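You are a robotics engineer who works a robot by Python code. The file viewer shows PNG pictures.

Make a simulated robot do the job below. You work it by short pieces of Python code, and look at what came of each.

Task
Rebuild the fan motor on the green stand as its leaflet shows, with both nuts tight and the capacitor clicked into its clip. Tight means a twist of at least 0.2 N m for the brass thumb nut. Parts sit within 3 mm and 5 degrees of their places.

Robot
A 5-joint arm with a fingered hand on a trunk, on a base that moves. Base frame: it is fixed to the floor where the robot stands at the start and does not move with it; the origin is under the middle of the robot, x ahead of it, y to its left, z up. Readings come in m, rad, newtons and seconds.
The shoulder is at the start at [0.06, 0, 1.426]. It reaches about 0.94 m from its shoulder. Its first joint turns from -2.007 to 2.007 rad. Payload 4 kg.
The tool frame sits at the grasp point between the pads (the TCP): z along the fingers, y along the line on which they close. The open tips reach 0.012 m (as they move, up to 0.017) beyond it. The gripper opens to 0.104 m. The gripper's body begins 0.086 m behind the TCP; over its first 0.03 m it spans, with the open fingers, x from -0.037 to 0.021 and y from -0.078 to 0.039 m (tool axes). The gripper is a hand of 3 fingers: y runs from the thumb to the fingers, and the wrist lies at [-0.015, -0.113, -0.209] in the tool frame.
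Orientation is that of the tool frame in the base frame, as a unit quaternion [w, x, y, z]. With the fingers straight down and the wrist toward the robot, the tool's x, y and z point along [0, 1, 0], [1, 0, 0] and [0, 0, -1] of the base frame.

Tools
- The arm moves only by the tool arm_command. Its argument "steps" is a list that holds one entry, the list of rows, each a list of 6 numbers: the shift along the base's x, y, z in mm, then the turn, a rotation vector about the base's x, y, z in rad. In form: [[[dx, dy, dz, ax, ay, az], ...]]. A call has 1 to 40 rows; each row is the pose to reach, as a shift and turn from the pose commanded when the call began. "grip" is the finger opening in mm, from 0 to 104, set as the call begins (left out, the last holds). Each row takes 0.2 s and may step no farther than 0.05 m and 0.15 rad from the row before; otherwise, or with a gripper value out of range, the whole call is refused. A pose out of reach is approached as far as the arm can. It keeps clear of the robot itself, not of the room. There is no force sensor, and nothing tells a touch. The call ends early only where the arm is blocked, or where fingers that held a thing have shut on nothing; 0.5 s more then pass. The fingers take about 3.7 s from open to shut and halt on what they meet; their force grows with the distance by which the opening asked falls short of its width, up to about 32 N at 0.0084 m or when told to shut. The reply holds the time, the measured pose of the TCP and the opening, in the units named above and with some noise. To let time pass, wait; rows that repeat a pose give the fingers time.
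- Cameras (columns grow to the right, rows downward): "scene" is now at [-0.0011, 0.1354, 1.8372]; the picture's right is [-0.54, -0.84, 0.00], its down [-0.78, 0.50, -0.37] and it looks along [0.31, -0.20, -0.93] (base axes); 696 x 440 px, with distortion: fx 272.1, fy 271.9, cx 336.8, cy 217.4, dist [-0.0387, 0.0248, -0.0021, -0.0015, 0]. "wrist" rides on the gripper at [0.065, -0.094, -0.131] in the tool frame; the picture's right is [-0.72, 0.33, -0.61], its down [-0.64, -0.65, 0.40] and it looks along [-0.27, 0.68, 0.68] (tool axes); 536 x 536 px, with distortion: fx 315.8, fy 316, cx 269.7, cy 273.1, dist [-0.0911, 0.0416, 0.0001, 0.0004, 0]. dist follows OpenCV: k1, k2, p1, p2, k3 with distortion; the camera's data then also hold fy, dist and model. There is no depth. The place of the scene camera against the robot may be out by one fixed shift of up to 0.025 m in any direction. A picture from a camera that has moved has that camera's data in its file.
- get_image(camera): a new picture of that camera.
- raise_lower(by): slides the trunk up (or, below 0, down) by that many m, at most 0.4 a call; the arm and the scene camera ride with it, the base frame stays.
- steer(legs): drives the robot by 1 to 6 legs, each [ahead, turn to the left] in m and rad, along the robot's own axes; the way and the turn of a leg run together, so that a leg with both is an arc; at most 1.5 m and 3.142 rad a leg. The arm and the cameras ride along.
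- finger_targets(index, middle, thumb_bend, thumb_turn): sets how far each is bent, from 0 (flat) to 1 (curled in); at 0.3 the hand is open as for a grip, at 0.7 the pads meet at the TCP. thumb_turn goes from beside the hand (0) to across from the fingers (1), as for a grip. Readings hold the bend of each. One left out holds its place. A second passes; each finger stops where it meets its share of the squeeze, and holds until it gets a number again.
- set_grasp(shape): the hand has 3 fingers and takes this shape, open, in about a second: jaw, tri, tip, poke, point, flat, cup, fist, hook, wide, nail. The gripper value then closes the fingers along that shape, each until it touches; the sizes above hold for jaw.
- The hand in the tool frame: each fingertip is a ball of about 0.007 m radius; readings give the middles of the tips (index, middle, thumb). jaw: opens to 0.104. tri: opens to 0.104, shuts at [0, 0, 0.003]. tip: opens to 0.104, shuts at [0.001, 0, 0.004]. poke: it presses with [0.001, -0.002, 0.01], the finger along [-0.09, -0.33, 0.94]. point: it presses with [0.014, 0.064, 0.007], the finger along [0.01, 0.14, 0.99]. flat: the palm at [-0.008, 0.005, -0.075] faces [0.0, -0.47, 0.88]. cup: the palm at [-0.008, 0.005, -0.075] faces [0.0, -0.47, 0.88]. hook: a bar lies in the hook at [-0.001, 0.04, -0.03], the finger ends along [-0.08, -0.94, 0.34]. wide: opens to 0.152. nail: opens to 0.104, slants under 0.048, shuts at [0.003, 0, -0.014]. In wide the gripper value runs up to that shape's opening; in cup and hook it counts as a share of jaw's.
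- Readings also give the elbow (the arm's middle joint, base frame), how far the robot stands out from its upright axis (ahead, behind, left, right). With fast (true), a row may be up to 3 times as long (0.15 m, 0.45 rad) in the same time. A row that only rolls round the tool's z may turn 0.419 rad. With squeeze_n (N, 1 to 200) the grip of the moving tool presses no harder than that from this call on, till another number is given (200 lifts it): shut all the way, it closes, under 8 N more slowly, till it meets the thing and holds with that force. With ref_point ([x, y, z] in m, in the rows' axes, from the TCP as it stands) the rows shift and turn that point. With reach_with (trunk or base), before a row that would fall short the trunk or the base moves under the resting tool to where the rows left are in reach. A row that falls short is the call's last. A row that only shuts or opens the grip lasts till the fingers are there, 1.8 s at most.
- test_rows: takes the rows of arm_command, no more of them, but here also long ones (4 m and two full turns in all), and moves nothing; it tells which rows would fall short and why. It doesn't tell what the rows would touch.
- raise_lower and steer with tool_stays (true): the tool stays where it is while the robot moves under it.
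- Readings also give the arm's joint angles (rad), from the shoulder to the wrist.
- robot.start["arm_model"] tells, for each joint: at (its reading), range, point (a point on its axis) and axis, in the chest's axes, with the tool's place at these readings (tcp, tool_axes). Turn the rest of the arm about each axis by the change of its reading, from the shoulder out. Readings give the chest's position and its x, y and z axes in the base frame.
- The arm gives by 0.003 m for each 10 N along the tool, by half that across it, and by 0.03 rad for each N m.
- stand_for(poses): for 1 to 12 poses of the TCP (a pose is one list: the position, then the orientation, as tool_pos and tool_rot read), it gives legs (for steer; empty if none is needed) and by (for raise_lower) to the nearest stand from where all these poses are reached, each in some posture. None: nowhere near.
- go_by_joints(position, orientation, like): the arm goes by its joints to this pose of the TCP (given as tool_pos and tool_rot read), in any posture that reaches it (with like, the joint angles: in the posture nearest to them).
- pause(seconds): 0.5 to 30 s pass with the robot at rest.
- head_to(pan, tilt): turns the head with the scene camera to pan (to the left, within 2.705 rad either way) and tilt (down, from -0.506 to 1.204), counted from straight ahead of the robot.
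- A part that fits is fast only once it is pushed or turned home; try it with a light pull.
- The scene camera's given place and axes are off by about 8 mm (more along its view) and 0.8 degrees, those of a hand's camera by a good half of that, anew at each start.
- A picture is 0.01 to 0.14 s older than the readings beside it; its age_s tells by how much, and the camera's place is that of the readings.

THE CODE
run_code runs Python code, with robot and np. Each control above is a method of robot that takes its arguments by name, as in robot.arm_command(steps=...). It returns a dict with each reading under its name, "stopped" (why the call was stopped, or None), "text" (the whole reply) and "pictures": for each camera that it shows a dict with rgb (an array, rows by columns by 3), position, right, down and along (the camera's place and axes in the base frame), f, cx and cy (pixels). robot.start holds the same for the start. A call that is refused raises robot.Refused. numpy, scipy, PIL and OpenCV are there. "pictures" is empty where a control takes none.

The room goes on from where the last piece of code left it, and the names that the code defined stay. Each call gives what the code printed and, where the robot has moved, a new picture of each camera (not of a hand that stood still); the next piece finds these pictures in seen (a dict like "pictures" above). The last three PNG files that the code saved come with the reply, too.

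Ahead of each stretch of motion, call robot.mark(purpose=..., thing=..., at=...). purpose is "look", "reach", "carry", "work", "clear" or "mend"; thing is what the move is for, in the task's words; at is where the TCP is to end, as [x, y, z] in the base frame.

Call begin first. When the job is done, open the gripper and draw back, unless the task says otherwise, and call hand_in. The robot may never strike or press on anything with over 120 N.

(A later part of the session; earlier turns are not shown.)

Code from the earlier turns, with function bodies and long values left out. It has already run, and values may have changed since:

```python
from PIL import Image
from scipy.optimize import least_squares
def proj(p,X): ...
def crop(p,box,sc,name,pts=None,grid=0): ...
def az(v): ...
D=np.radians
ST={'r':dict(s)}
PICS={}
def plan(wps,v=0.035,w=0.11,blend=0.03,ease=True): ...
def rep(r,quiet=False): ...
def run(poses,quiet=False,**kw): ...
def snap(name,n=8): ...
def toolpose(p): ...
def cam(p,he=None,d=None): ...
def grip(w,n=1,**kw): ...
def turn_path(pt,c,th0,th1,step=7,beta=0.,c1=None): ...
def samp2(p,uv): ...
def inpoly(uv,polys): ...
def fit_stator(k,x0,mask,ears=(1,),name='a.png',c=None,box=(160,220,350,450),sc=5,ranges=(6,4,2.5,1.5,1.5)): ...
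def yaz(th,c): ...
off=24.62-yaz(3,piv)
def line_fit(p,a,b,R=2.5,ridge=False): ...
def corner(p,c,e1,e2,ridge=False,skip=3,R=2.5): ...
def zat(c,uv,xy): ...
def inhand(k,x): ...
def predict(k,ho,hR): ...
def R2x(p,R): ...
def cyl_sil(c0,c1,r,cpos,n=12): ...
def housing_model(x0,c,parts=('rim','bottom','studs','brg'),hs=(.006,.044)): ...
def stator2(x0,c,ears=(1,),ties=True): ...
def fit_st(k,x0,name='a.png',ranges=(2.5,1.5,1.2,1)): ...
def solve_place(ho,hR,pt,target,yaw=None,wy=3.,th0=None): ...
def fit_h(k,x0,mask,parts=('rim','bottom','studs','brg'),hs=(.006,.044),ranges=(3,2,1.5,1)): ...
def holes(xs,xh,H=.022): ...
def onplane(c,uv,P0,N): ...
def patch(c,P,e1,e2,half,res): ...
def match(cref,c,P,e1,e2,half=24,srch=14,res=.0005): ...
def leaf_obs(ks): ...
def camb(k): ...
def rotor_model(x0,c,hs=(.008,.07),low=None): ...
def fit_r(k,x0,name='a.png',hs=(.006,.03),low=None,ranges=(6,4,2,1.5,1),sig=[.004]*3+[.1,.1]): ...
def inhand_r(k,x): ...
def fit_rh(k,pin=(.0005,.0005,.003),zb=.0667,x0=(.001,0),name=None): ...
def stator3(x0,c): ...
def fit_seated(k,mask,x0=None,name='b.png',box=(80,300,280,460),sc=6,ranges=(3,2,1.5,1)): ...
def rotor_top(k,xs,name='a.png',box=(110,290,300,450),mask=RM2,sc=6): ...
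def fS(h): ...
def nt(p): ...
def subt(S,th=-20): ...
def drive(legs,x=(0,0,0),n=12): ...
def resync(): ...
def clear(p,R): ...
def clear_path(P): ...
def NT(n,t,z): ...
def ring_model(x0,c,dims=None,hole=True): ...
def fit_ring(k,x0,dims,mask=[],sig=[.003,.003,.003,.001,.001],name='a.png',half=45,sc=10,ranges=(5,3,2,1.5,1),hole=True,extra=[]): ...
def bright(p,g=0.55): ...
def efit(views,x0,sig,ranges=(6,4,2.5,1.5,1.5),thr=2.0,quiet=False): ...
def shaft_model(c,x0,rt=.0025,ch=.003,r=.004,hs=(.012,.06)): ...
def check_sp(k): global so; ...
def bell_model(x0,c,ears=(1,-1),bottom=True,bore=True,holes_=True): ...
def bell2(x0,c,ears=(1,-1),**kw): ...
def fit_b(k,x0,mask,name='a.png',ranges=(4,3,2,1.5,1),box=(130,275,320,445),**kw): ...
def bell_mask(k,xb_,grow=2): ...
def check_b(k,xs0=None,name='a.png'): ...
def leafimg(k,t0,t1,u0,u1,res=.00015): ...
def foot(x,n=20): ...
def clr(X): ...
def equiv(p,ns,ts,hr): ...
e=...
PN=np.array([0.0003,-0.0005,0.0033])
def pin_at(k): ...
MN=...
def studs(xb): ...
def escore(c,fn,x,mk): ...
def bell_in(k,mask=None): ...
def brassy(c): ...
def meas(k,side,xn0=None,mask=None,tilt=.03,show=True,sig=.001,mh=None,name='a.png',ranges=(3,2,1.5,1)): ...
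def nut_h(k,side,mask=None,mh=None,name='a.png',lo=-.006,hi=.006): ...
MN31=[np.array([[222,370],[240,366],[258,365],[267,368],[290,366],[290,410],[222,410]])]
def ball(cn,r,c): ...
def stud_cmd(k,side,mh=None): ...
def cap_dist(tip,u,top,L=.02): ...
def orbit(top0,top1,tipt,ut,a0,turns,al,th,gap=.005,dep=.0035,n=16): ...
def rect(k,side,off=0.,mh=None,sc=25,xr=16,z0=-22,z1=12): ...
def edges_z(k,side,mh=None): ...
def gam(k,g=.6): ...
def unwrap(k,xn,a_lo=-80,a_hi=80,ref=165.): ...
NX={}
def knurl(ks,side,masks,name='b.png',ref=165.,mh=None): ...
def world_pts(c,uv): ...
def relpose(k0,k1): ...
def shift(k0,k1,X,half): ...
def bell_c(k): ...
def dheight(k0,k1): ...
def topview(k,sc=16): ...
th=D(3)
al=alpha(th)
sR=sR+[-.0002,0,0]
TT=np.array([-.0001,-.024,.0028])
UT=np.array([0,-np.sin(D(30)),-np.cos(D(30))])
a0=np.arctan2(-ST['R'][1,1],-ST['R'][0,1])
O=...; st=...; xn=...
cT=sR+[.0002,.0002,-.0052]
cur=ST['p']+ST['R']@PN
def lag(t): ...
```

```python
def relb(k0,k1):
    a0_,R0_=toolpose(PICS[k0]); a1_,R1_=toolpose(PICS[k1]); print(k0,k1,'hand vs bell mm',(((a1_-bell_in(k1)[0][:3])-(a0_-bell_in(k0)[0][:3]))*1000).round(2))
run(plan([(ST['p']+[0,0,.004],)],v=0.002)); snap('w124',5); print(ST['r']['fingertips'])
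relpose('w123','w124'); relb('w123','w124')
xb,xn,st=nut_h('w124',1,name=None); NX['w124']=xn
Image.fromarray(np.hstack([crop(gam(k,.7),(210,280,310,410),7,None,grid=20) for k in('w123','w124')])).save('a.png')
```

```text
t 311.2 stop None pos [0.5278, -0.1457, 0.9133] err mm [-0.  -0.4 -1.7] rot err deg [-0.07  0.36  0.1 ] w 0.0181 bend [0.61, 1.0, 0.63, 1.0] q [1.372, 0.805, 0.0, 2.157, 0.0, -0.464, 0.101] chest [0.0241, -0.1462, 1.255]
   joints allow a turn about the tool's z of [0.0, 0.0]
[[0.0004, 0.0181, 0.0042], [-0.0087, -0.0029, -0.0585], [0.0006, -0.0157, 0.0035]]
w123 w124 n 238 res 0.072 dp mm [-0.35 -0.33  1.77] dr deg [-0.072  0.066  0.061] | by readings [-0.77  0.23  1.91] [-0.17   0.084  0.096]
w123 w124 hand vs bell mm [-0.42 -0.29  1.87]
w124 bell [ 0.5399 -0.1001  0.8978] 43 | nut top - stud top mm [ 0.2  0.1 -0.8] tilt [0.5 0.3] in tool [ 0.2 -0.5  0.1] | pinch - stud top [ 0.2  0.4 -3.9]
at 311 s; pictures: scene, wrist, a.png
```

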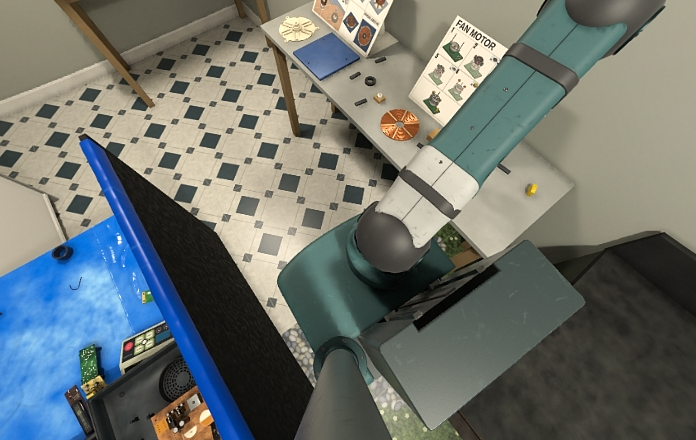

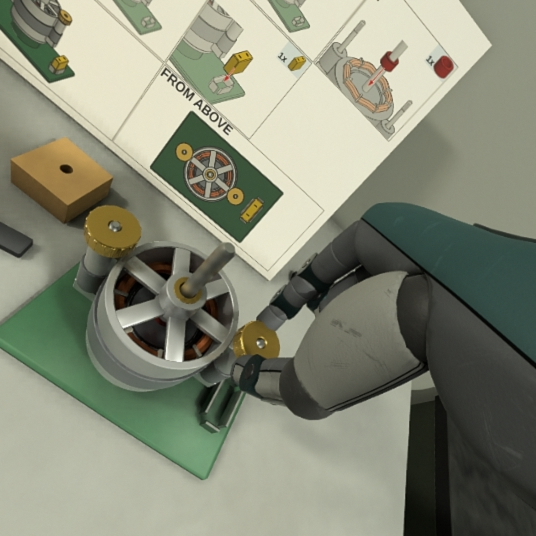

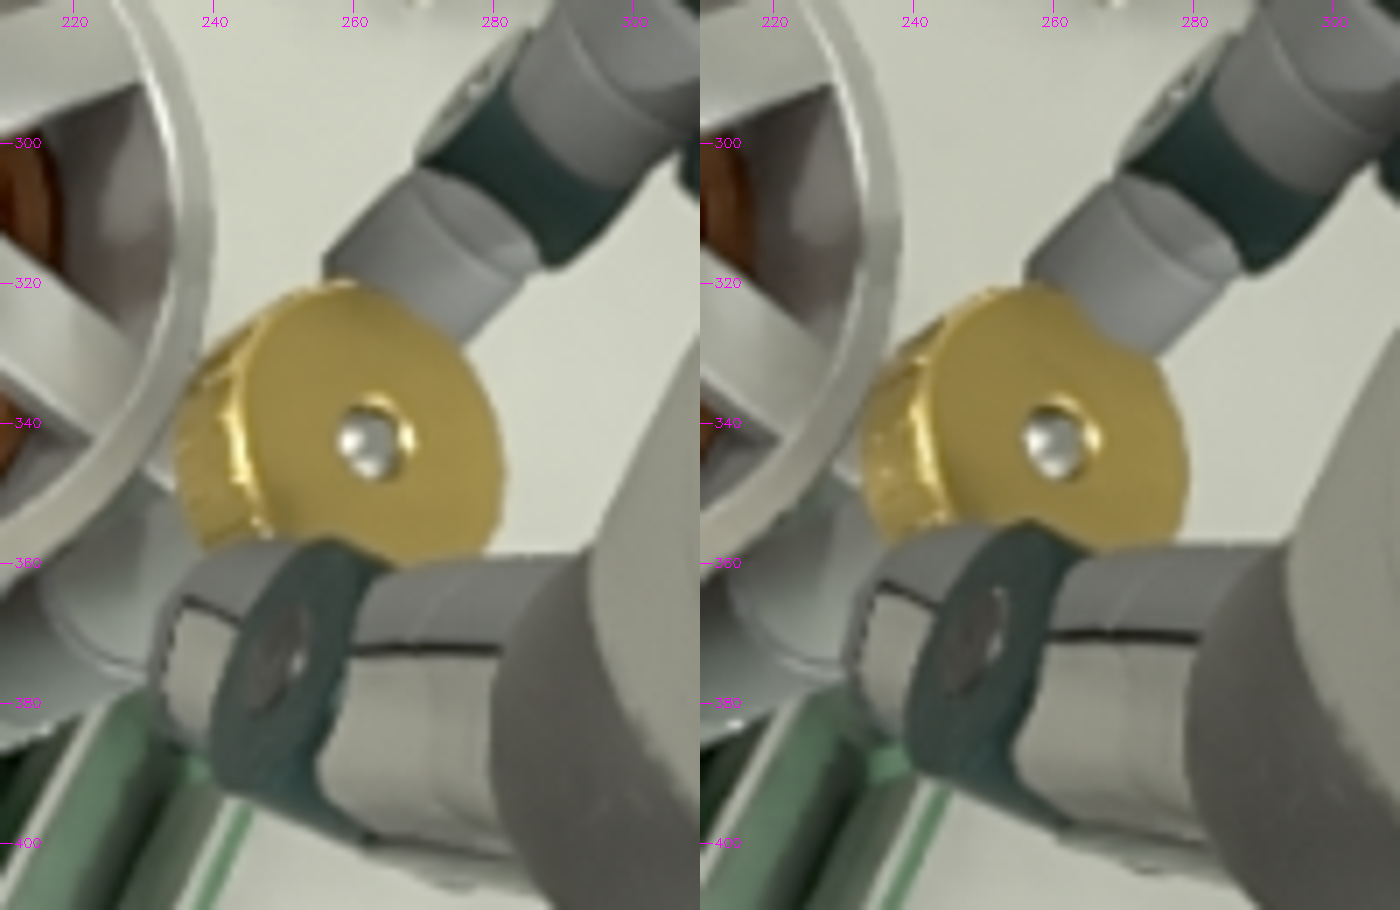

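```python
r=robot.pause(seconds=2); rep(r); snap('w125',5); print(ST['r']['fingertips'])
relpose('w124','w125'); relb('w124','w125')
for a,b in(('w111','w112'),('w66','w67'),('w69','w70'),('w110','w111')):
    relb(a,b); print('   cmd',((PICS[b]['cp']-PICS[a]['cp'])*1000).round(2))
```

```text
t 313.2 stop None pos [0.5278, -0.1458, 0.9136] err mm [-0.  -0.5 -1.4] rot err deg [-0.09  0.2   0.09] w 0.0181 bend [0.61, 1.0, 0.63, 1.0] q [1.372, 0.805, 0.0, 2.157, 0.0, -0.464, 0.101] chest [0.024, -0.1462, 1.2551]
[[0.0004, 0.0181, 0.0042], [-0.0087, -0.0029, -0.0585], [0.0013, -0.0163, 0.0034]]
w124 w125 n 236 res 0.066 dp mm [-0.11 -0.13  0.55] dr deg [-0.013 -0.061 -0.031] | by readings [ 0.04 -0.12  0.23] [-0.003 -0.021 -0.009]
w124 w125 hand vs bell mm [-0.05 -0.18  0.68]
w111 w112 hand vs bell mm [-0.23 -0.83 -7.79]
   cmd [-0.2 -0.1 -7. ]
w66 w67 hand vs bell mm [-1.59 -0.93 -7.18]
   cmd [-1.5 -0.5 -7.8]
w69 w70 hand vs bell mm [ 1.03 -1.15 -4.16]
   cmd [ 0.3 -0.8 -4.2]
w110 w111 hand vs bell mm [ 2.63  2.07 -1.  ]
   cmd [ 1.9  1.6 -2. ]
at 313 s; pictures: scene, wrist
```

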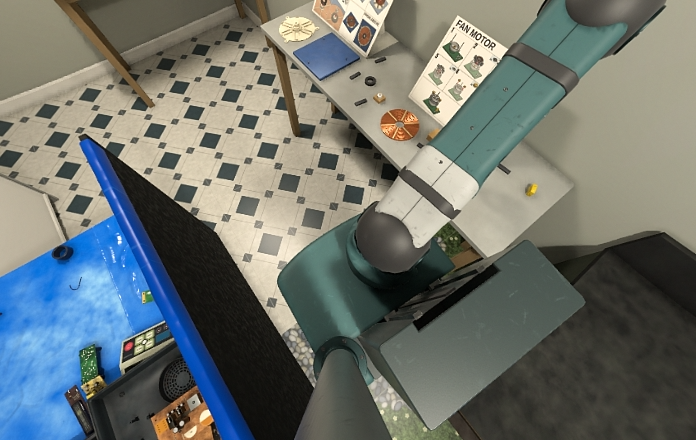

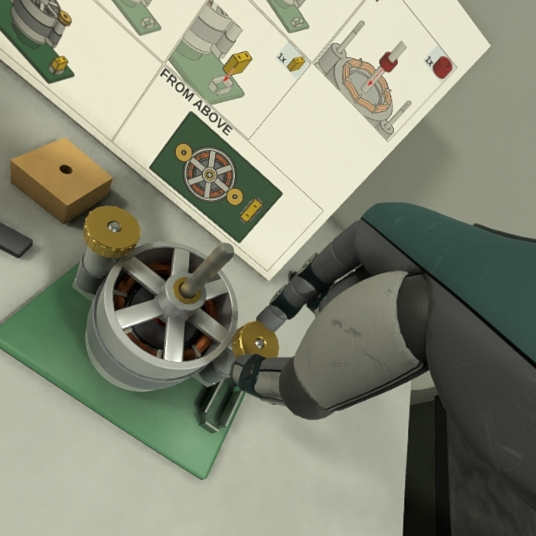

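```python
cT=sR+[.0001,-.0005,-.0050]
grip(28,quiet=True); run(turn_path(PN,ST['p']+ST['R']@PN,6,-18,step=8,c1=cT),quiet=True)
grip(0,squeeze_n=200,quiet=True); snap('w126',5); lag(-18)
xb,xn,st=nut_h('w126',1,name=None); NX['w126']=xn
off=(pin_at('w126')-st)@ST['R'][:,0]*[1]; e=np.cross([0,0,1.],ST['R'][:,1]); off=(pin_at('w126')-st)@e; print('lateral mm',off*1000)
```

```text
th -18 roll lag 0.0002 pos err [-1.4 -0.4 -0.5] tips [[0.0003, 0.0178, 0.0027], [-0.0098, -0.0044, -0.0522], [-0.0009, -0.0141, 0.0025]] None
w126 bell [ 0.5409 -0.1007  0.8972] 45 | nut top - stud top mm [ 0.   0.  -1.1] tilt [ 0.2 -0.1] in tool [-0.7  0.7 -0.8] | pinch - stud top [-1.2  0.1 -5.3]
Traceback (most recent call last):
  File "code148", line 5, in <module>
    off=(pin_at('w126')-st)@ST['R'][:,0]*[1]; e=np.cross([0,0,1.],ST['R'][:,1]); off=(pin_at('w126')-st)@e; print('lateral mm',off*1000)
        ~~~~~~~~~~~~~~~~~~~~~~~~~~~~~~~~^~~~
TypeError: can't multiply sequence by non-int of type 'numpy.float64'
at 317 s; pictures: scene, wrist
```

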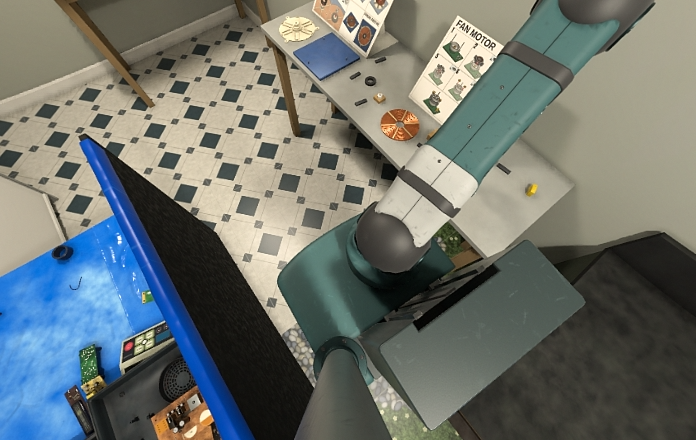

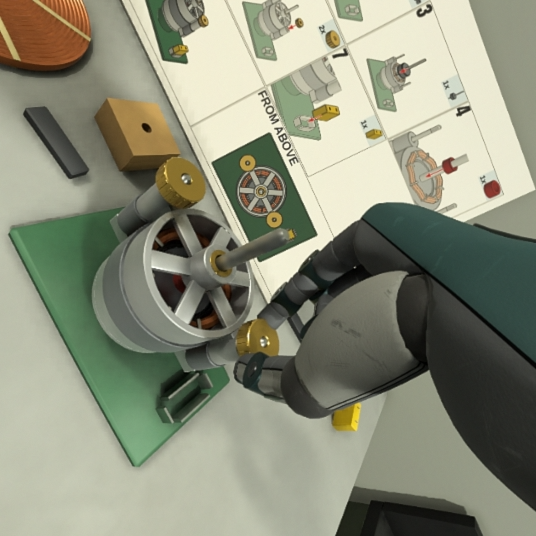

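```python
run(turn_path(PN,cT,-18,4,step=11),quiet=True,fast=True); snap('w127',5); lag(4)
knurl(['w123','w125','w126','w127'],1,[MN]*4,ref=140.)
Image.fromarray(np.hstack([crop(gam(k,.7),(225,310,290,370),10,None,grid=20) for k in('w125','w127')])).save('c.png')
```

```text
th 4 roll lag -0.0068 pos err [-1.1  0.3 -0.2] tips [[0.0003, 0.0178, 0.0027], [-0.0095, -0.0036, -0.0578], [0.0001, -0.0139, 0.0012]] None
w125 bell [ 0.54   -0.1001  0.8974] 44 | nut top - stud top mm [ 0.2  0.1 -0.8] tilt [0.5 0.4] in tool [ 0.3 -0.4  0.8] | pinch - stud top [ 0.2  0.3 -3.3]
w127 bell [ 0.5391 -0.1     0.8972] 44 | nut top - stud top mm [ 0.2  0.2 -0.9] tilt [0.4 0.1] in tool [ 0.3  0.4 -0.7] | pinch - stud top [-0.6  0.5 -5. ]
at 318 s; pictures: scene, wrist, b.png, c.png
```

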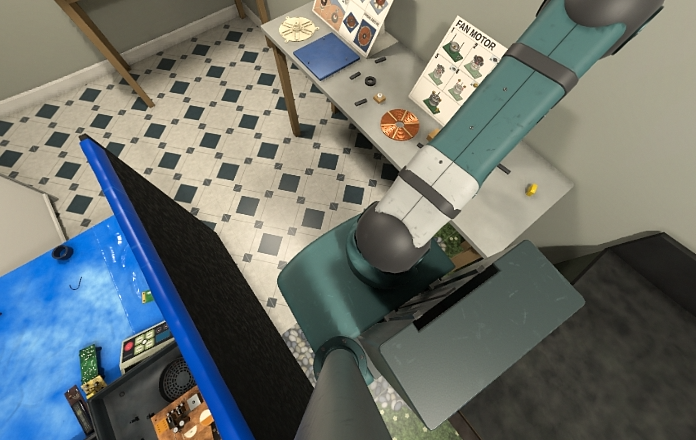

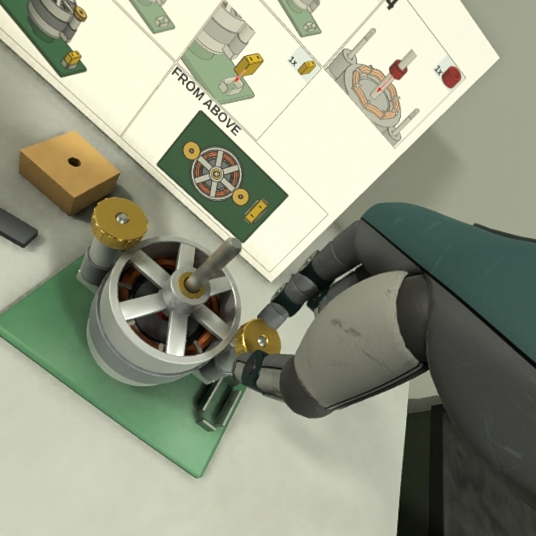

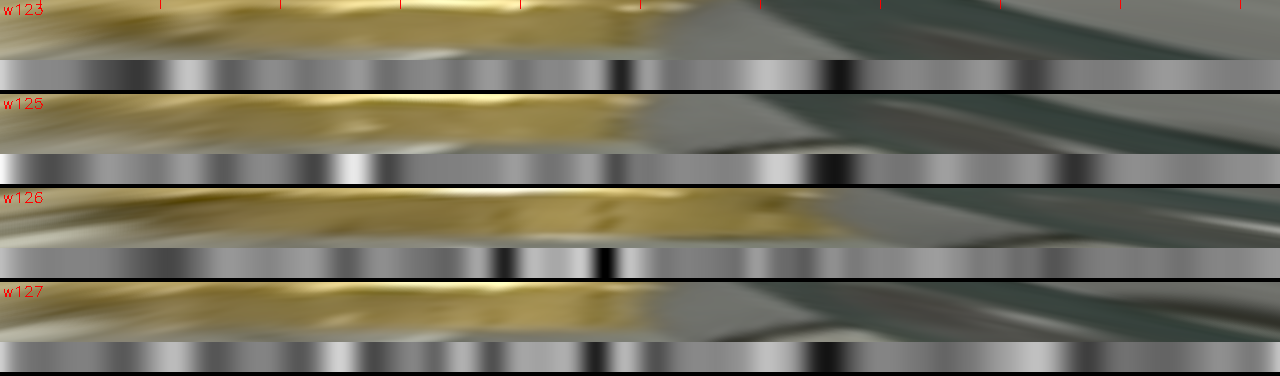

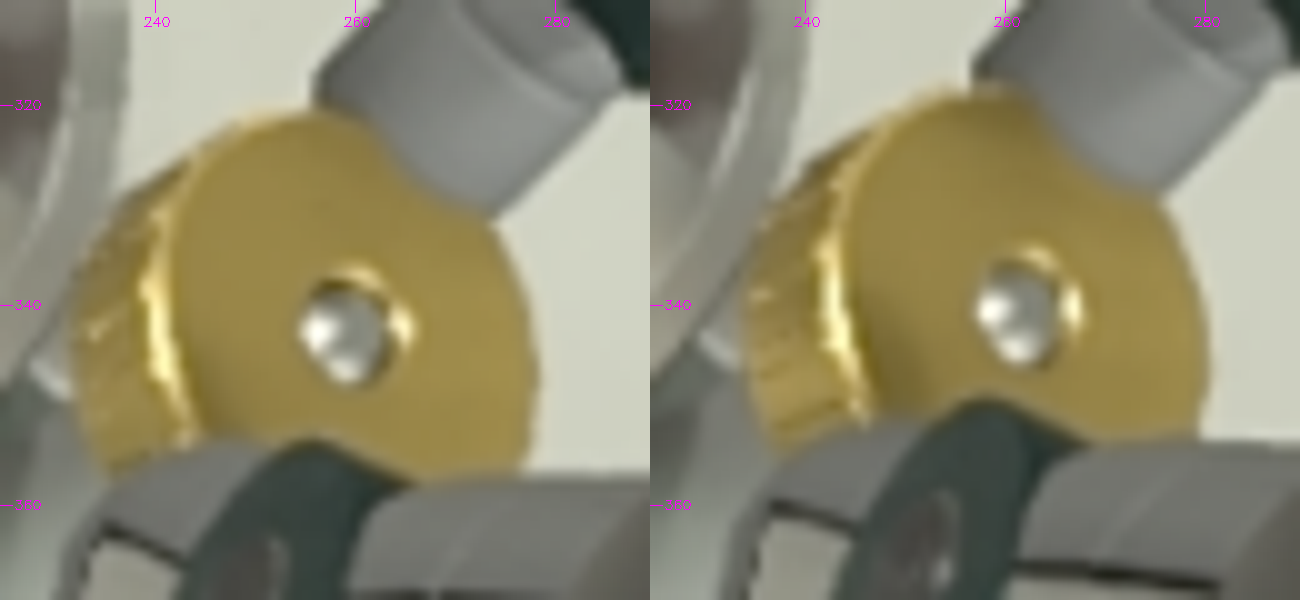

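```python
run(turn_path(PN,cT,4,16,step=12),quiet=True,fast=True); snap('w128',8); lag(16)
knurl(['w126','w127','w128'],1,[MN]*3,ref=125.)
Image.fromarray(np.hstack([crop(gam(k,.7),(225,310,290,370),10,None,grid=20) for k in('w127','w128')])).save('c.png')
Image.fromarray(np.hstack([topview(k,22) for k in('w127','w128')])).save('a.png')
```

```text
th 16 roll lag -0.0013 pos err [-0.6  0.7 -0.4] tips [[0.0003, 0.0178, 0.0027], [-0.0095, -0.0036, -0.0578], [-0.0003, -0.014, 0.0031]] None
w128 bell [ 0.5401 -0.0994  0.8972] 42 | nut top - stud top mm [ 0.2  0.1 -1.3] tilt [ 1.  -0.3] in tool [ 0.8  0.2 -0.8] | pinch - stud top [-0.4  0.5 -5.4]
at 319 s; pictures: scene, wrist, b.png, c.png, a.png
```

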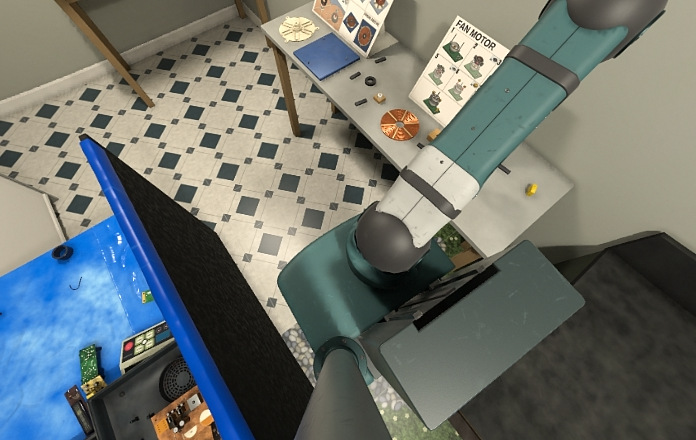

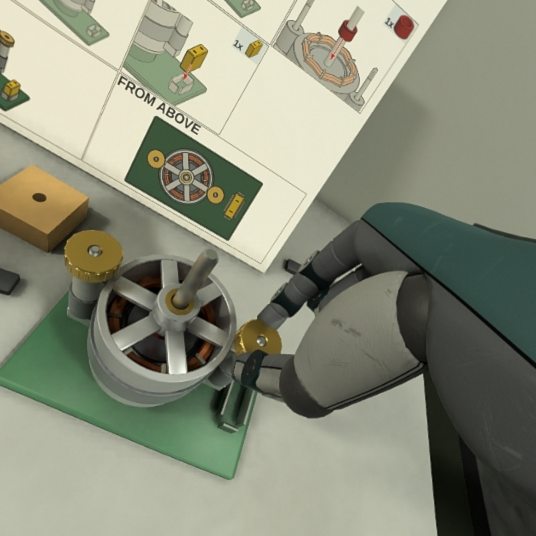

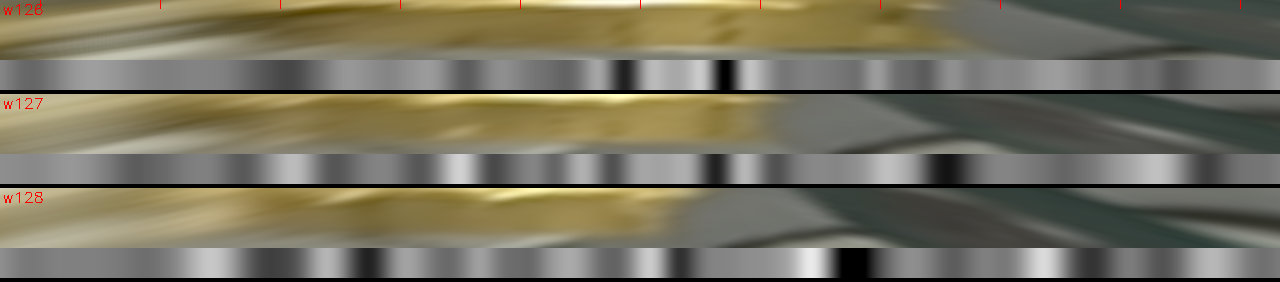

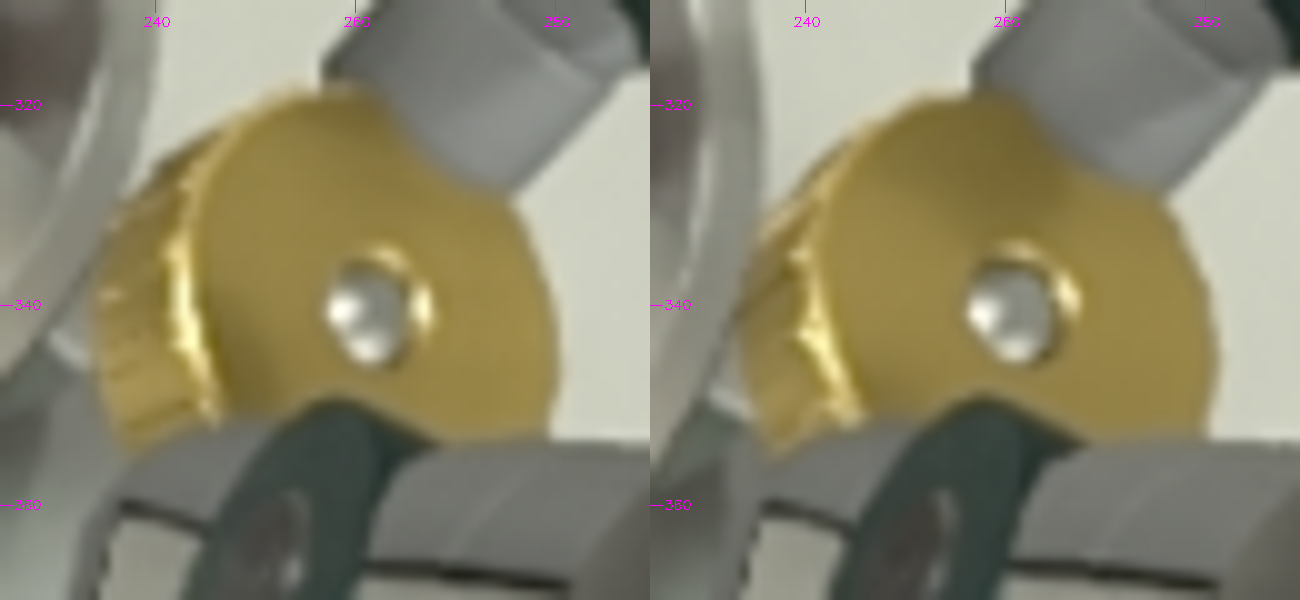

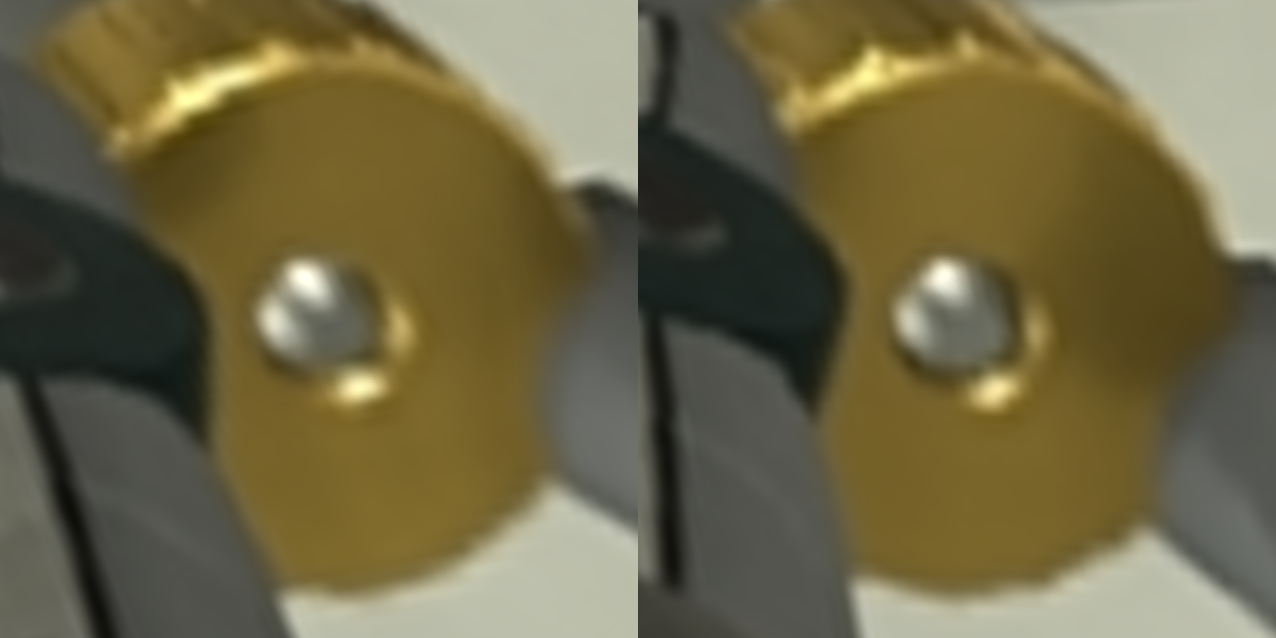

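```python
def okay(): 
    r=ST['r']; return r['stopped'] is None and np.abs(np.array(r['tool_pos'])-ST['p']).max()<.0028 and r['width']>.014
run(turn_path(PN,cT,16,56,step=8),quiet=True); snap('w129',3); lag(56)
if okay():
    grip(28,quiet=True); run(turn_path(PN,cT,56,-20,step=12.7),quiet=True,fast=True); snap('w130',5); NX['w130']=nut_h('w130',1,mask=MN31,name=None)[1]
    grip(0,quiet=True); lag(-20)
    run(turn_path(PN,cT,-20,16,step=7.2),quiet=True); snap('w131',5); lag(16); NX['w131']=nut_h('w131',1,name=None)[1]
    knurl(['w128','w130','w131'],1,[MN]*3,ref=125.)
    Image.fromarray(np.hstack([topview(k,16) for k in('w128','w130','w131')])).save('a.png')
```

```text
Traceback (most recent call last):
  File "code151", line 3, in <module>
    run(turn_path(PN,cT,16,56,step=8),quiet=True); snap('w129',3); lag(56)
    ~~~^^^^^^^^^^^^^^^^^^^^^^^^^^^^^^^^^^^^^^^^^^
  File "code6", line 52, in run
    r=robot.arm_command(steps=[rows_from(poses)],**kw); ST['p'],ST['R']=np.array(poses[-1][0]),poses[-1][1]; rep(r,quiet); return r
Refused: row 3 steps farther than a row can; nothing moved
at 319 s; pictures: scene, wrist
```

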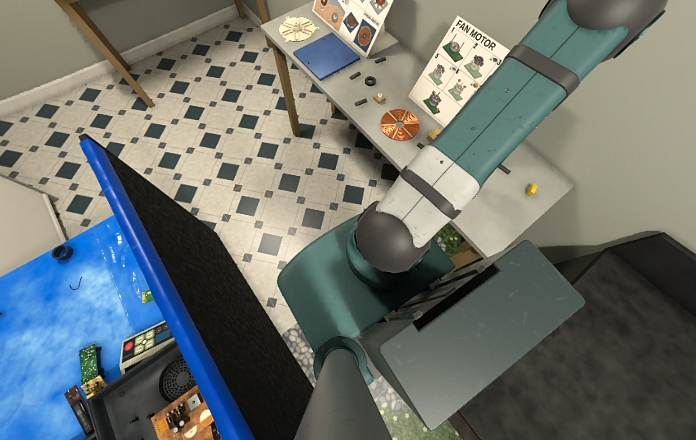

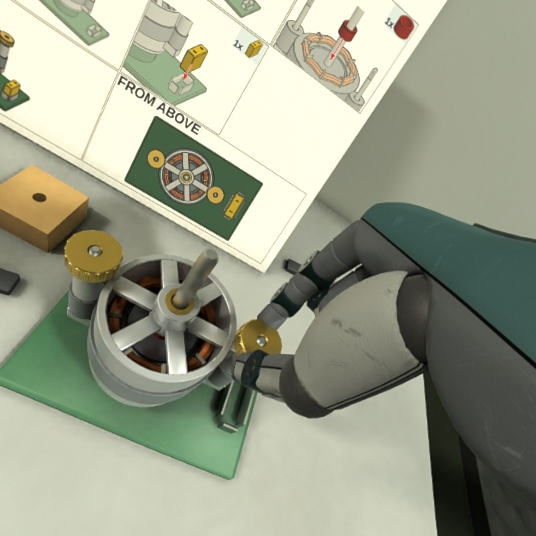

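```python
run(turn_path(PN,cT,16,52,step=6),quiet=True); snap('w129',3); lag(52)
if okay():
    grip(28,quiet=True); run(turn_path(PN,cT,52,-20,step=10.3),quiet=True,fast=True); snap('w130',5); NX['w130']=nut_h('w130',1,mask=MN31,name=None)[1]
    grip(0,quiet=True); lag(-20)
    run(turn_path(PN,cT,-20,16,step=7.2),quiet=True); snap('w131',5); lag(16); NX['w131']=nut_h('w131',1,name=None)[1]
    knurl(['w128','w130','w131'],1,[MN]*3,ref=125.)
    Image.fromarray(np.hstack([topview(k,16) for k in('w128','w130','w131')])).save('a.png')
    print([round(az(PICS[k]['cR'][:,1]),1) for k in('w128','w129','w130','w131')])
```

```text
th 52 roll lag -0.0056 pos err [-0.6  1.7  0.8] tips [[0.0003, 0.0178, 0.0027], [-0.0095, -0.0036, -0.0578], [0.0005, -0.0149, 0.0024]] None
w130 bell [ 0.5409 -0.1006  0.8962] 45 | nut top - stud top mm [ 0.1  0.1 -1.2] tilt [-0.3  0.2] in tool [-0.1 -0.9 -0.7] | pinch - stud top [ 0.6 -0.4 -5.1]
  th -20 roll lag -0.0039 pos err [ 0.1  0.4 -0.5] tips [[0.0011, 0.0176, 0.0041], [-0.0094, -0.0046, -0.0541], [0.0002, -0.014, 0.0033]] None
  th 16 roll lag -0.0053 pos err [ 0.6  2.2 -0.2] tips [[0.0025, 0.0176, 0.0039], [-0.0091, -0.0025, -0.0585], [-0.0021, -0.014, 0.0025]] None
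w131 bell [ 0.5413 -0.1017  0.8977] 42 | nut top - stud top mm [ 0.2 -0.  -1.3] tilt [ 0.6 -0. ] in tool [ 0.4  0.2 -1.1] | pinch - stud top [-0.3  0.9 -5.7]
[np.float64(-22.4), np.float64(-50.4), np.float64(8.9), np.float64(-22.4)]
at 327 s; pictures: scene, wrist, b.png, a.png
```

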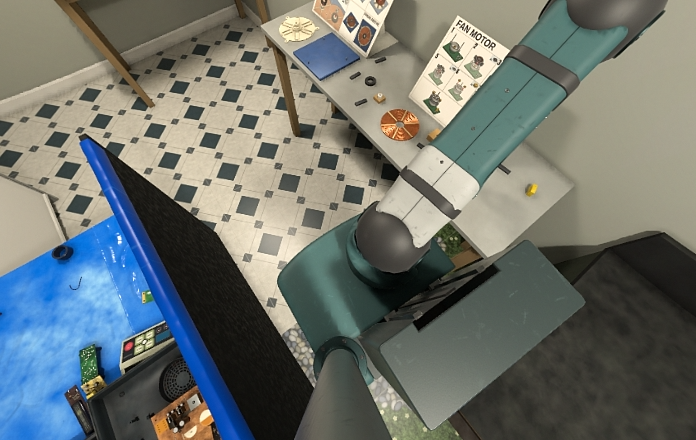

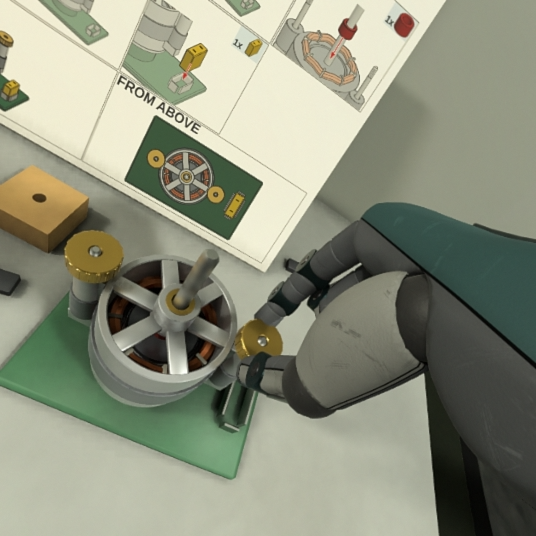

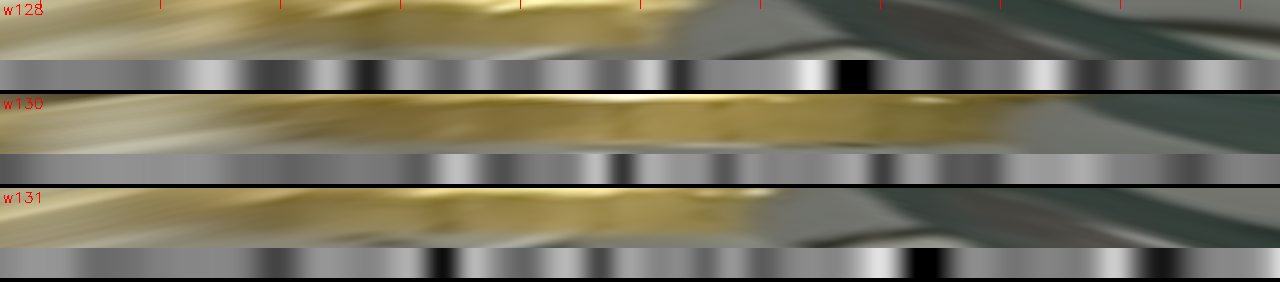

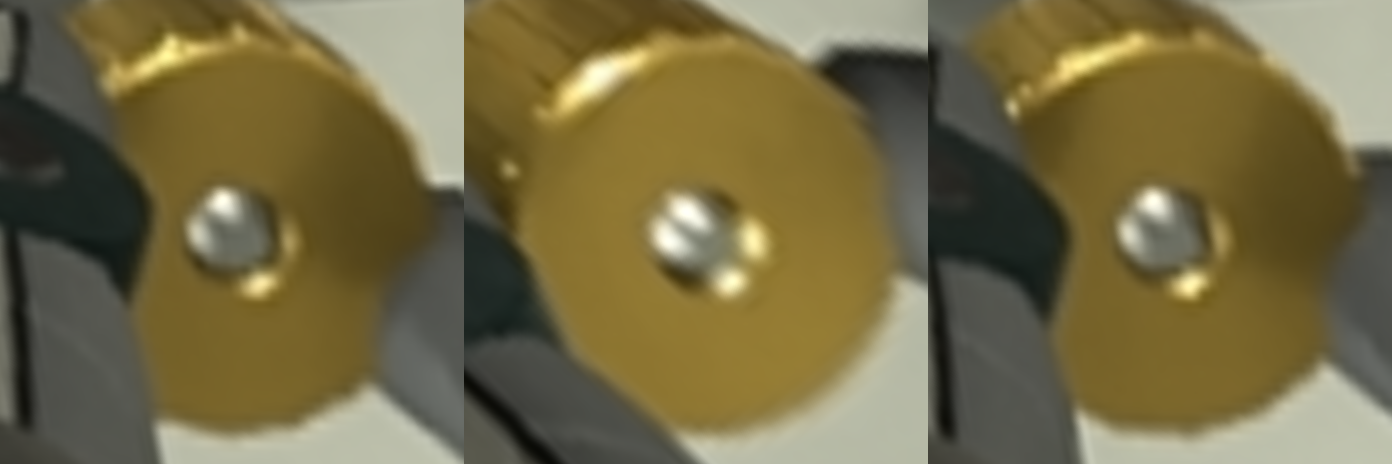

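```python
run(turn_path(PN,cT,16,28,step=6,c1=cT+[-.0002,-.0006,0]),quiet=True); snap('w132',6); lag(28); NX['w132']=nut_h('w132',1,name=None)[1]
Image.fromarray(np.hstack([topview(k,22) for k in('w131','w132')])).save('a.png')
Image.fromarray(np.hstack([crop(gam(k,.7),(215,290,290,400),6,None,grid=20) for k in('w128','w131','w132')])).save('c.png')
```

```text
th 28 roll lag -0.0057 pos err [-0.7  0.2 -0.4] tips [[0.0006, 0.0183, 0.0037], [-0.0091, -0.0025, -0.0585], [0.0017, -0.0148, 0.0031]] None
w132 bell [ 0.5411 -0.1007  0.898 ] 40 | nut top - stud top mm [ 0.2  0.  -1.2] tilt [0.4 0.2] in tool [ 2.2  0.  -1.2] | pinch - stud top [-0.5 -0.1 -6.1]
at 328 s; pictures: scene, wrist, a.png, c.png
```

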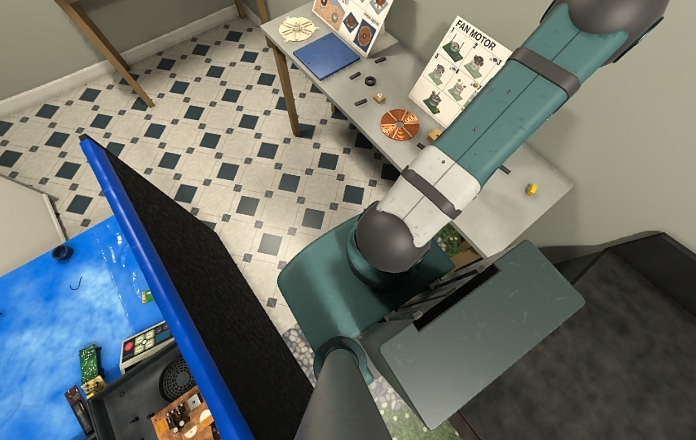

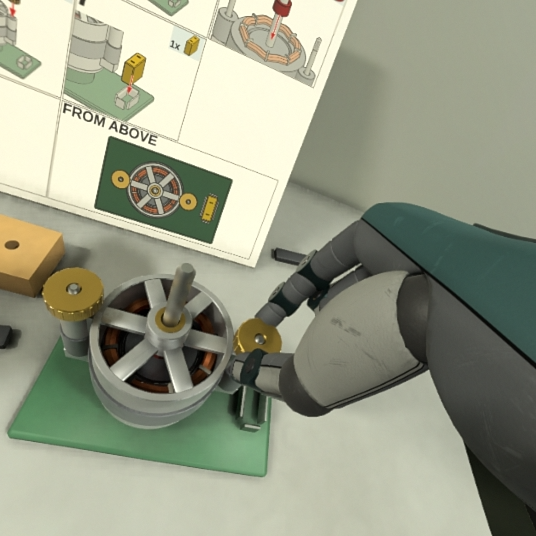

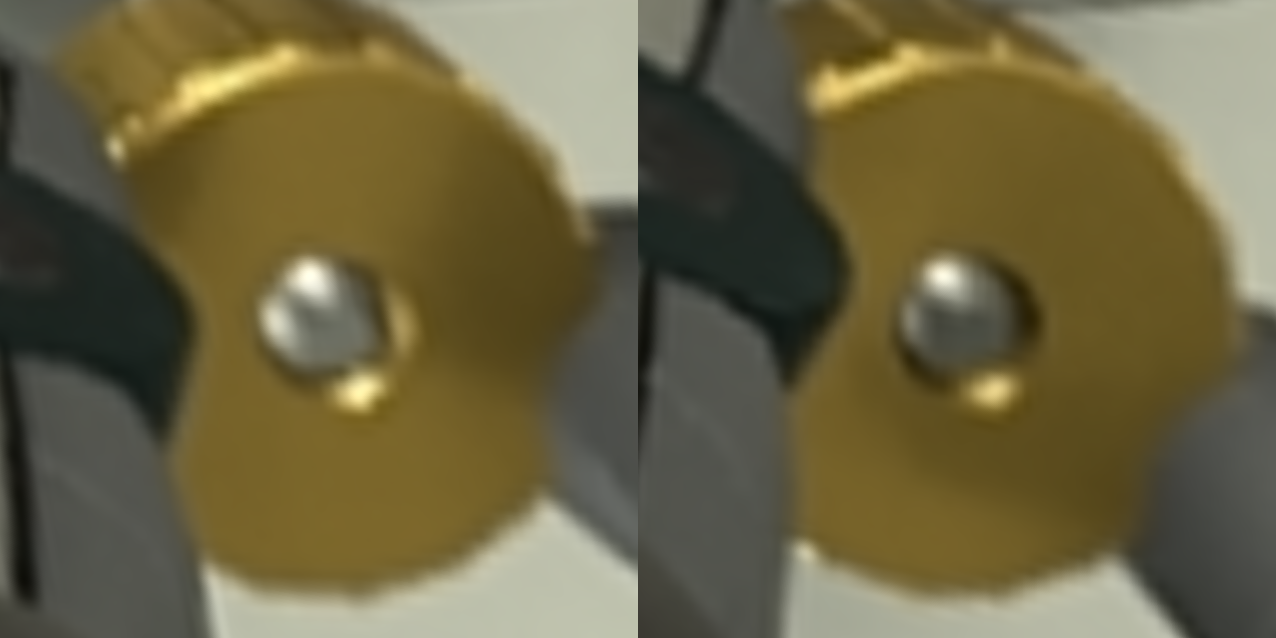

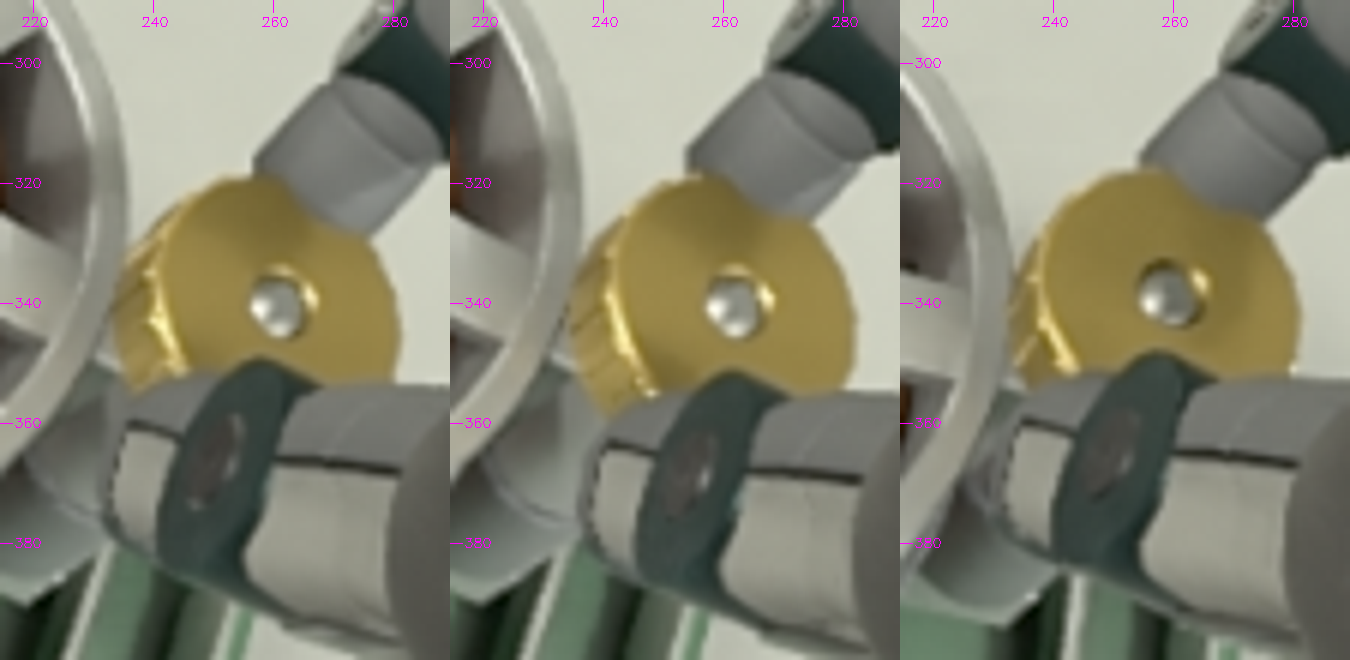

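```python
def kphase(k,side,mask=None,quiet=False):
    if (k,side) not in NX2:
        import io,contextlib
        with contextlib.redirect_stdout(io.StringIO()): NX2[k,side]=nut_h(k,side,mask=mask,name=None)[1]
    xn=NX2[k,side]; c=cam(k); cb=brassy(c); a=az(c['position']-xn[:3]); A=np.arange(a+100,a+260,1.); rr=np.arange(.0108,.0146,.00005)
    P=xn[:3]+np.stack([rr[None]*np.cos(D(A))[:,None],rr[None]*np.sin(D(A))[:,None],np.zeros((len(A),len(rr)))-.0004],-1)
    uv=proj(c,P.reshape(-1,3)).reshape(len(A),len(rr),2); I=samp2(c,uv); fg=I[:,:6].mean(1); bg=I[:,-6:].mean(1); d=fg-bg
    al_=((I-bg[:,None])*d[:,None]).sum(2)/(d*d).sum(1)[:,None]; r=rr[0]+np.clip(al_,-.2,1.2).sum(1)*.00005
    yb=(fg[:,0]-fg[:,2])/(fg[:,0]+20); ok=(np.linalg.norm(d,axis=1)>45)&(yb>.3)&(np.abs(r-np.median(r))<.0008)&~inpoly(uv[:,38],MN if mask is None else mask)
    if ok.sum()<35: print(k,'too few',ok.sum()); return None
    t=(A[ok]-A[ok].mean())/60; B=np.stack([np.cos(D(18*A[ok])),np.sin(D(18*A[ok]))]+[t**i for i in range(5)],1); o=least_squares(lambda x:B@x-(r[ok]-.0126)*1000,np.zeros(7),loss='soft_l1',f_scale=.1)
    ph=np.degrees(np.arctan2(o.x[1],o.x[0]))/18%20
    if not quiet: print(k,'side',side,'phase',round(ph,1),'amp',round(np.hypot(*o.x[:2]),3),'res',round(np.std(o.fun),3),'n',ok.sum(),'| hand az',round(az(PICS[k]['cR'][:,1]),1),'h',round((xn[2]-studs(bell_in(k)[0])[side][2])*1000,1))
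    return ph
NX2={}
for k in range(116,133): kphase('w%d'%k,1,MN31 if PICS['w%d'%k]['r']['width']>.025 else MN)
print()
for k in list(range(82,100))+list(range(102,107)): kphase('w%d'%k,0,MN31 if PICS['w%d'%k]['r']['width']>.025 else MN)
for k in (110,113,116,120,128,132): kphase('w%d'%k,0,[])
```

```text
w116 side 1 phase 12.7 amp 0.079 res 0.172 n 161 | hand az -11.1 h 1.8
w117 side 1 phase 3.7 amp 0.084 res 0.047 n 132 | hand az -11.1 h 0.9
w118 side 1 phase 6.1 amp 0.091 res 0.052 n 135 | hand az -11.1 h -0.1
w119 side 1 phase 9.8 amp 0.086 res 0.052 n 132 | hand az -11.1 h -0.7
w120 side 1 phase 5.4 amp 0.058 res 0.048 n 138 | hand az -11.1 h -0.9
w121 side 1 phase 7.0 amp 0.028 res 0.122 n 86 | hand az 7.3 h -1.0
w122 side 1 phase 5.1 amp 0.076 res 0.126 n 103 | hand az -3.2 h -1.2
w123 side 1 phase 2.0 amp 0.089 res 0.132 n 105 | hand az -13.7 h -0.7
w124 side 1 phase 19.6 amp 0.104 res 0.199 n 101 | hand az -13.7 h -0.8
w125 side 1 phase 19.5 amp 0.103 res 0.187 n 106 | hand az -13.7 h -0.8
w126 side 1 phase 17.4 amp 0.052 res 0.135 n 78 | hand az 7.2 h -1.1
w127 side 1 phase 19.8 amp 0.1 res 0.167 n 83 | hand az -12.1 h -0.9
w128 side 1 phase 8.1 amp 0.109 res 0.138 n 96 | hand az -22.4 h -1.3
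w129 side 1 phase 17.7 amp 0.116 res 0.081 n 106 | hand az -50.4 h -0.8
w130 side 1 phase 0.8 amp 0.02 res 0.167 n 140 | hand az 8.9 h -1.2
w131 side 1 phase 17.9 amp 0.106 res 0.136 n 100 | hand az -22.4 h -1.3
w132 side 1 phase 19.7 amp 0.078 res 0.116 n 109 | hand az -32.5 h -1.2

w82 side 0 phase 18.6 amp 0.067 res 0.285 n 83 | hand az 36.5 h -1.4
w83 side 0 phase 0.9 amp 0.059 res 0.293 n 85 | hand az 36.5 h -1.6
w84 too few 0
w85 side 0 phase 2.4 amp 0.063 res 0.251 n 72 | hand az 22.8 h -1.4
w86 side 0 phase 15.6 amp 0.109 res 0.186 n 112 | hand az -18.7 h -1.4
w87 side 0 phase 14.3 amp 0.051 res 0.175 n 161 | hand az -18.7 h -1.2
w88 too few 31
w89 too few 4
w90 side 0 phase 2.8 amp 0.035 res 0.183 n 42 | hand az 28.7 h -1.5
w91 side 0 phase 11.9 amp 0.134 res 0.179 n 110 | hand az -18.7 h -1.2
w92 side 0 phase 4.4 amp 0.074 res 0.169 n 154 | hand az -18.7 h -1.4
w93 too few 28
w94 side 0 phase 14.9 amp 0.062 res 0.089 n 63 | hand az 28.6 h -1.5
w95 side 0 phase 14.7 amp 0.178 res 0.214 n 66 | hand az 17.6 h -1.9
w96 side 0 phase 5.8 amp 0.068 res 0.146 n 78 | hand az 6.4 h -1.3
w97 side 0 phase 10.8 amp 0.145 res 0.208 n 105 | hand az -18.5 h -1.7
w98 side 0 phase 8.0 amp 0.083 res 0.174 n 157 | hand az -18.5 h -1.6
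w99 side 0 phase 10.5 amp 0.114 res 0.217 n 57 | hand az 39.0 h -2.2
w102 side 0 phase 7.5 amp 0.02 res 0.243 n 70 | hand az 39.0 h -2.4
w103 too few 14
w104 side 0 phase 19.9 amp 0.035 res 0.103 n 98 | hand az 8.8 h -2.0
w105 side 0 phase 17.2 amp 0.036 res 0.25 n 124 | hand az -5.1 h -1.6
w106 side 0 phase 1.7 amp 0.039 res 0.211 n 159 | hand az -5.1 h -1.6
w110 side 0 phase 2.5 amp 0.058 res 0.185 n 158 | hand az 8.8 h -2.0
w113 side 0 phase 7.1 amp 0.03 res 0.068 n 130 | hand az 9.0 h -1.9
w116 side 0 phase 3.6 amp 0.085 res 0.139 n 160 | hand az -11.1 h -2.0
w120 side 0 phase 1.6 amp 0.141 res 0.136 n 160 | hand az -11.1 h -1.6
w128 side 0 phase 1.5 amp 0.097 res 0.109 n 160 | hand az -22.4 h -1.0
w132 side 0 phase 2.5 amp 0.113 res 0.105 n 160 | hand az -32.5 h -1.6
at 328 s; pictures: none, as the robot has not moved
```

```python
grip(29,quiet=True); cur=ST['p']+ST['R']@PN
robot.mark(purpose='reach',thing='second brass thumb nut',at=[float(v) for v in cT])
run(turn_path(PN,cur,28,-16,step=7.4,c1=cT+[0,0,.02]),quiet=True)
r=robot.set_grasp(shape='tri'); rep(r); print(r['fingertips'])
grip(38); print(ST['r']['fingertips'])
snap('w133',6); NX['w133']=nut_h('w133',1,mask=MN31)[1]; kphase('w133',1,MN31); kphase('w133',0,[])
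```

```text
t 331.7 stop None pos [0.526, -0.145, 0.9315] err mm [-1.8  0.1  0.2] rot err deg [-0.04  0.07  0.17] w 0.0946 bend [0.32, 0.34, 0.33, 0.99] q [1.342, 0.747, 0.0, 2.178, 0.0, -0.447, -0.281] chest [0.0249, -0.1458, 1.2552]
[[0.0077, 0.0577, 0.0029], [-0.0094, 0.0533, 0.0035], [0.0001, -0.0588, 0.002]]
t 333.8 stop None pos [0.526, -0.145, 0.9315] err mm [-1.8  0.1  0.2] rot err deg [-0.04  0.07  0.17] w 0.0382 bend [0.56, 0.56, 0.55, 1.0] q [1.342, 0.747, 0.0, 2.178, 0.0, -0.447, -0.281] chest [0.0249, -0.1458, 1.2552]
   joints allow a turn about the tool's z of [0.0, 0.0]
[[0.0093, 0.0246, 0.0037], [-0.0093, 0.0263, 0.0043], [0.0001, -0.0275, 0.0033]]
w133 bell [ 0.5398 -0.1016  0.8965] 41 | nut top - stud top mm [ 0.2  0.2 -1.1] tilt [-0.1  0.5] in tool [ 2.8  0.2 19.6] | pinch - stud top [-0.5  0.4 15.4]
w133 side 1 phase 17.0 amp 0.074 res 0.053 n 142 | hand az 5.4 h -1.1
w133 side 0 phase 2.4 amp 0.052 res 0.103 n 160 | hand az 5.4 h -1.5
at 334 s; pictures: scene, wrist, a.png
```

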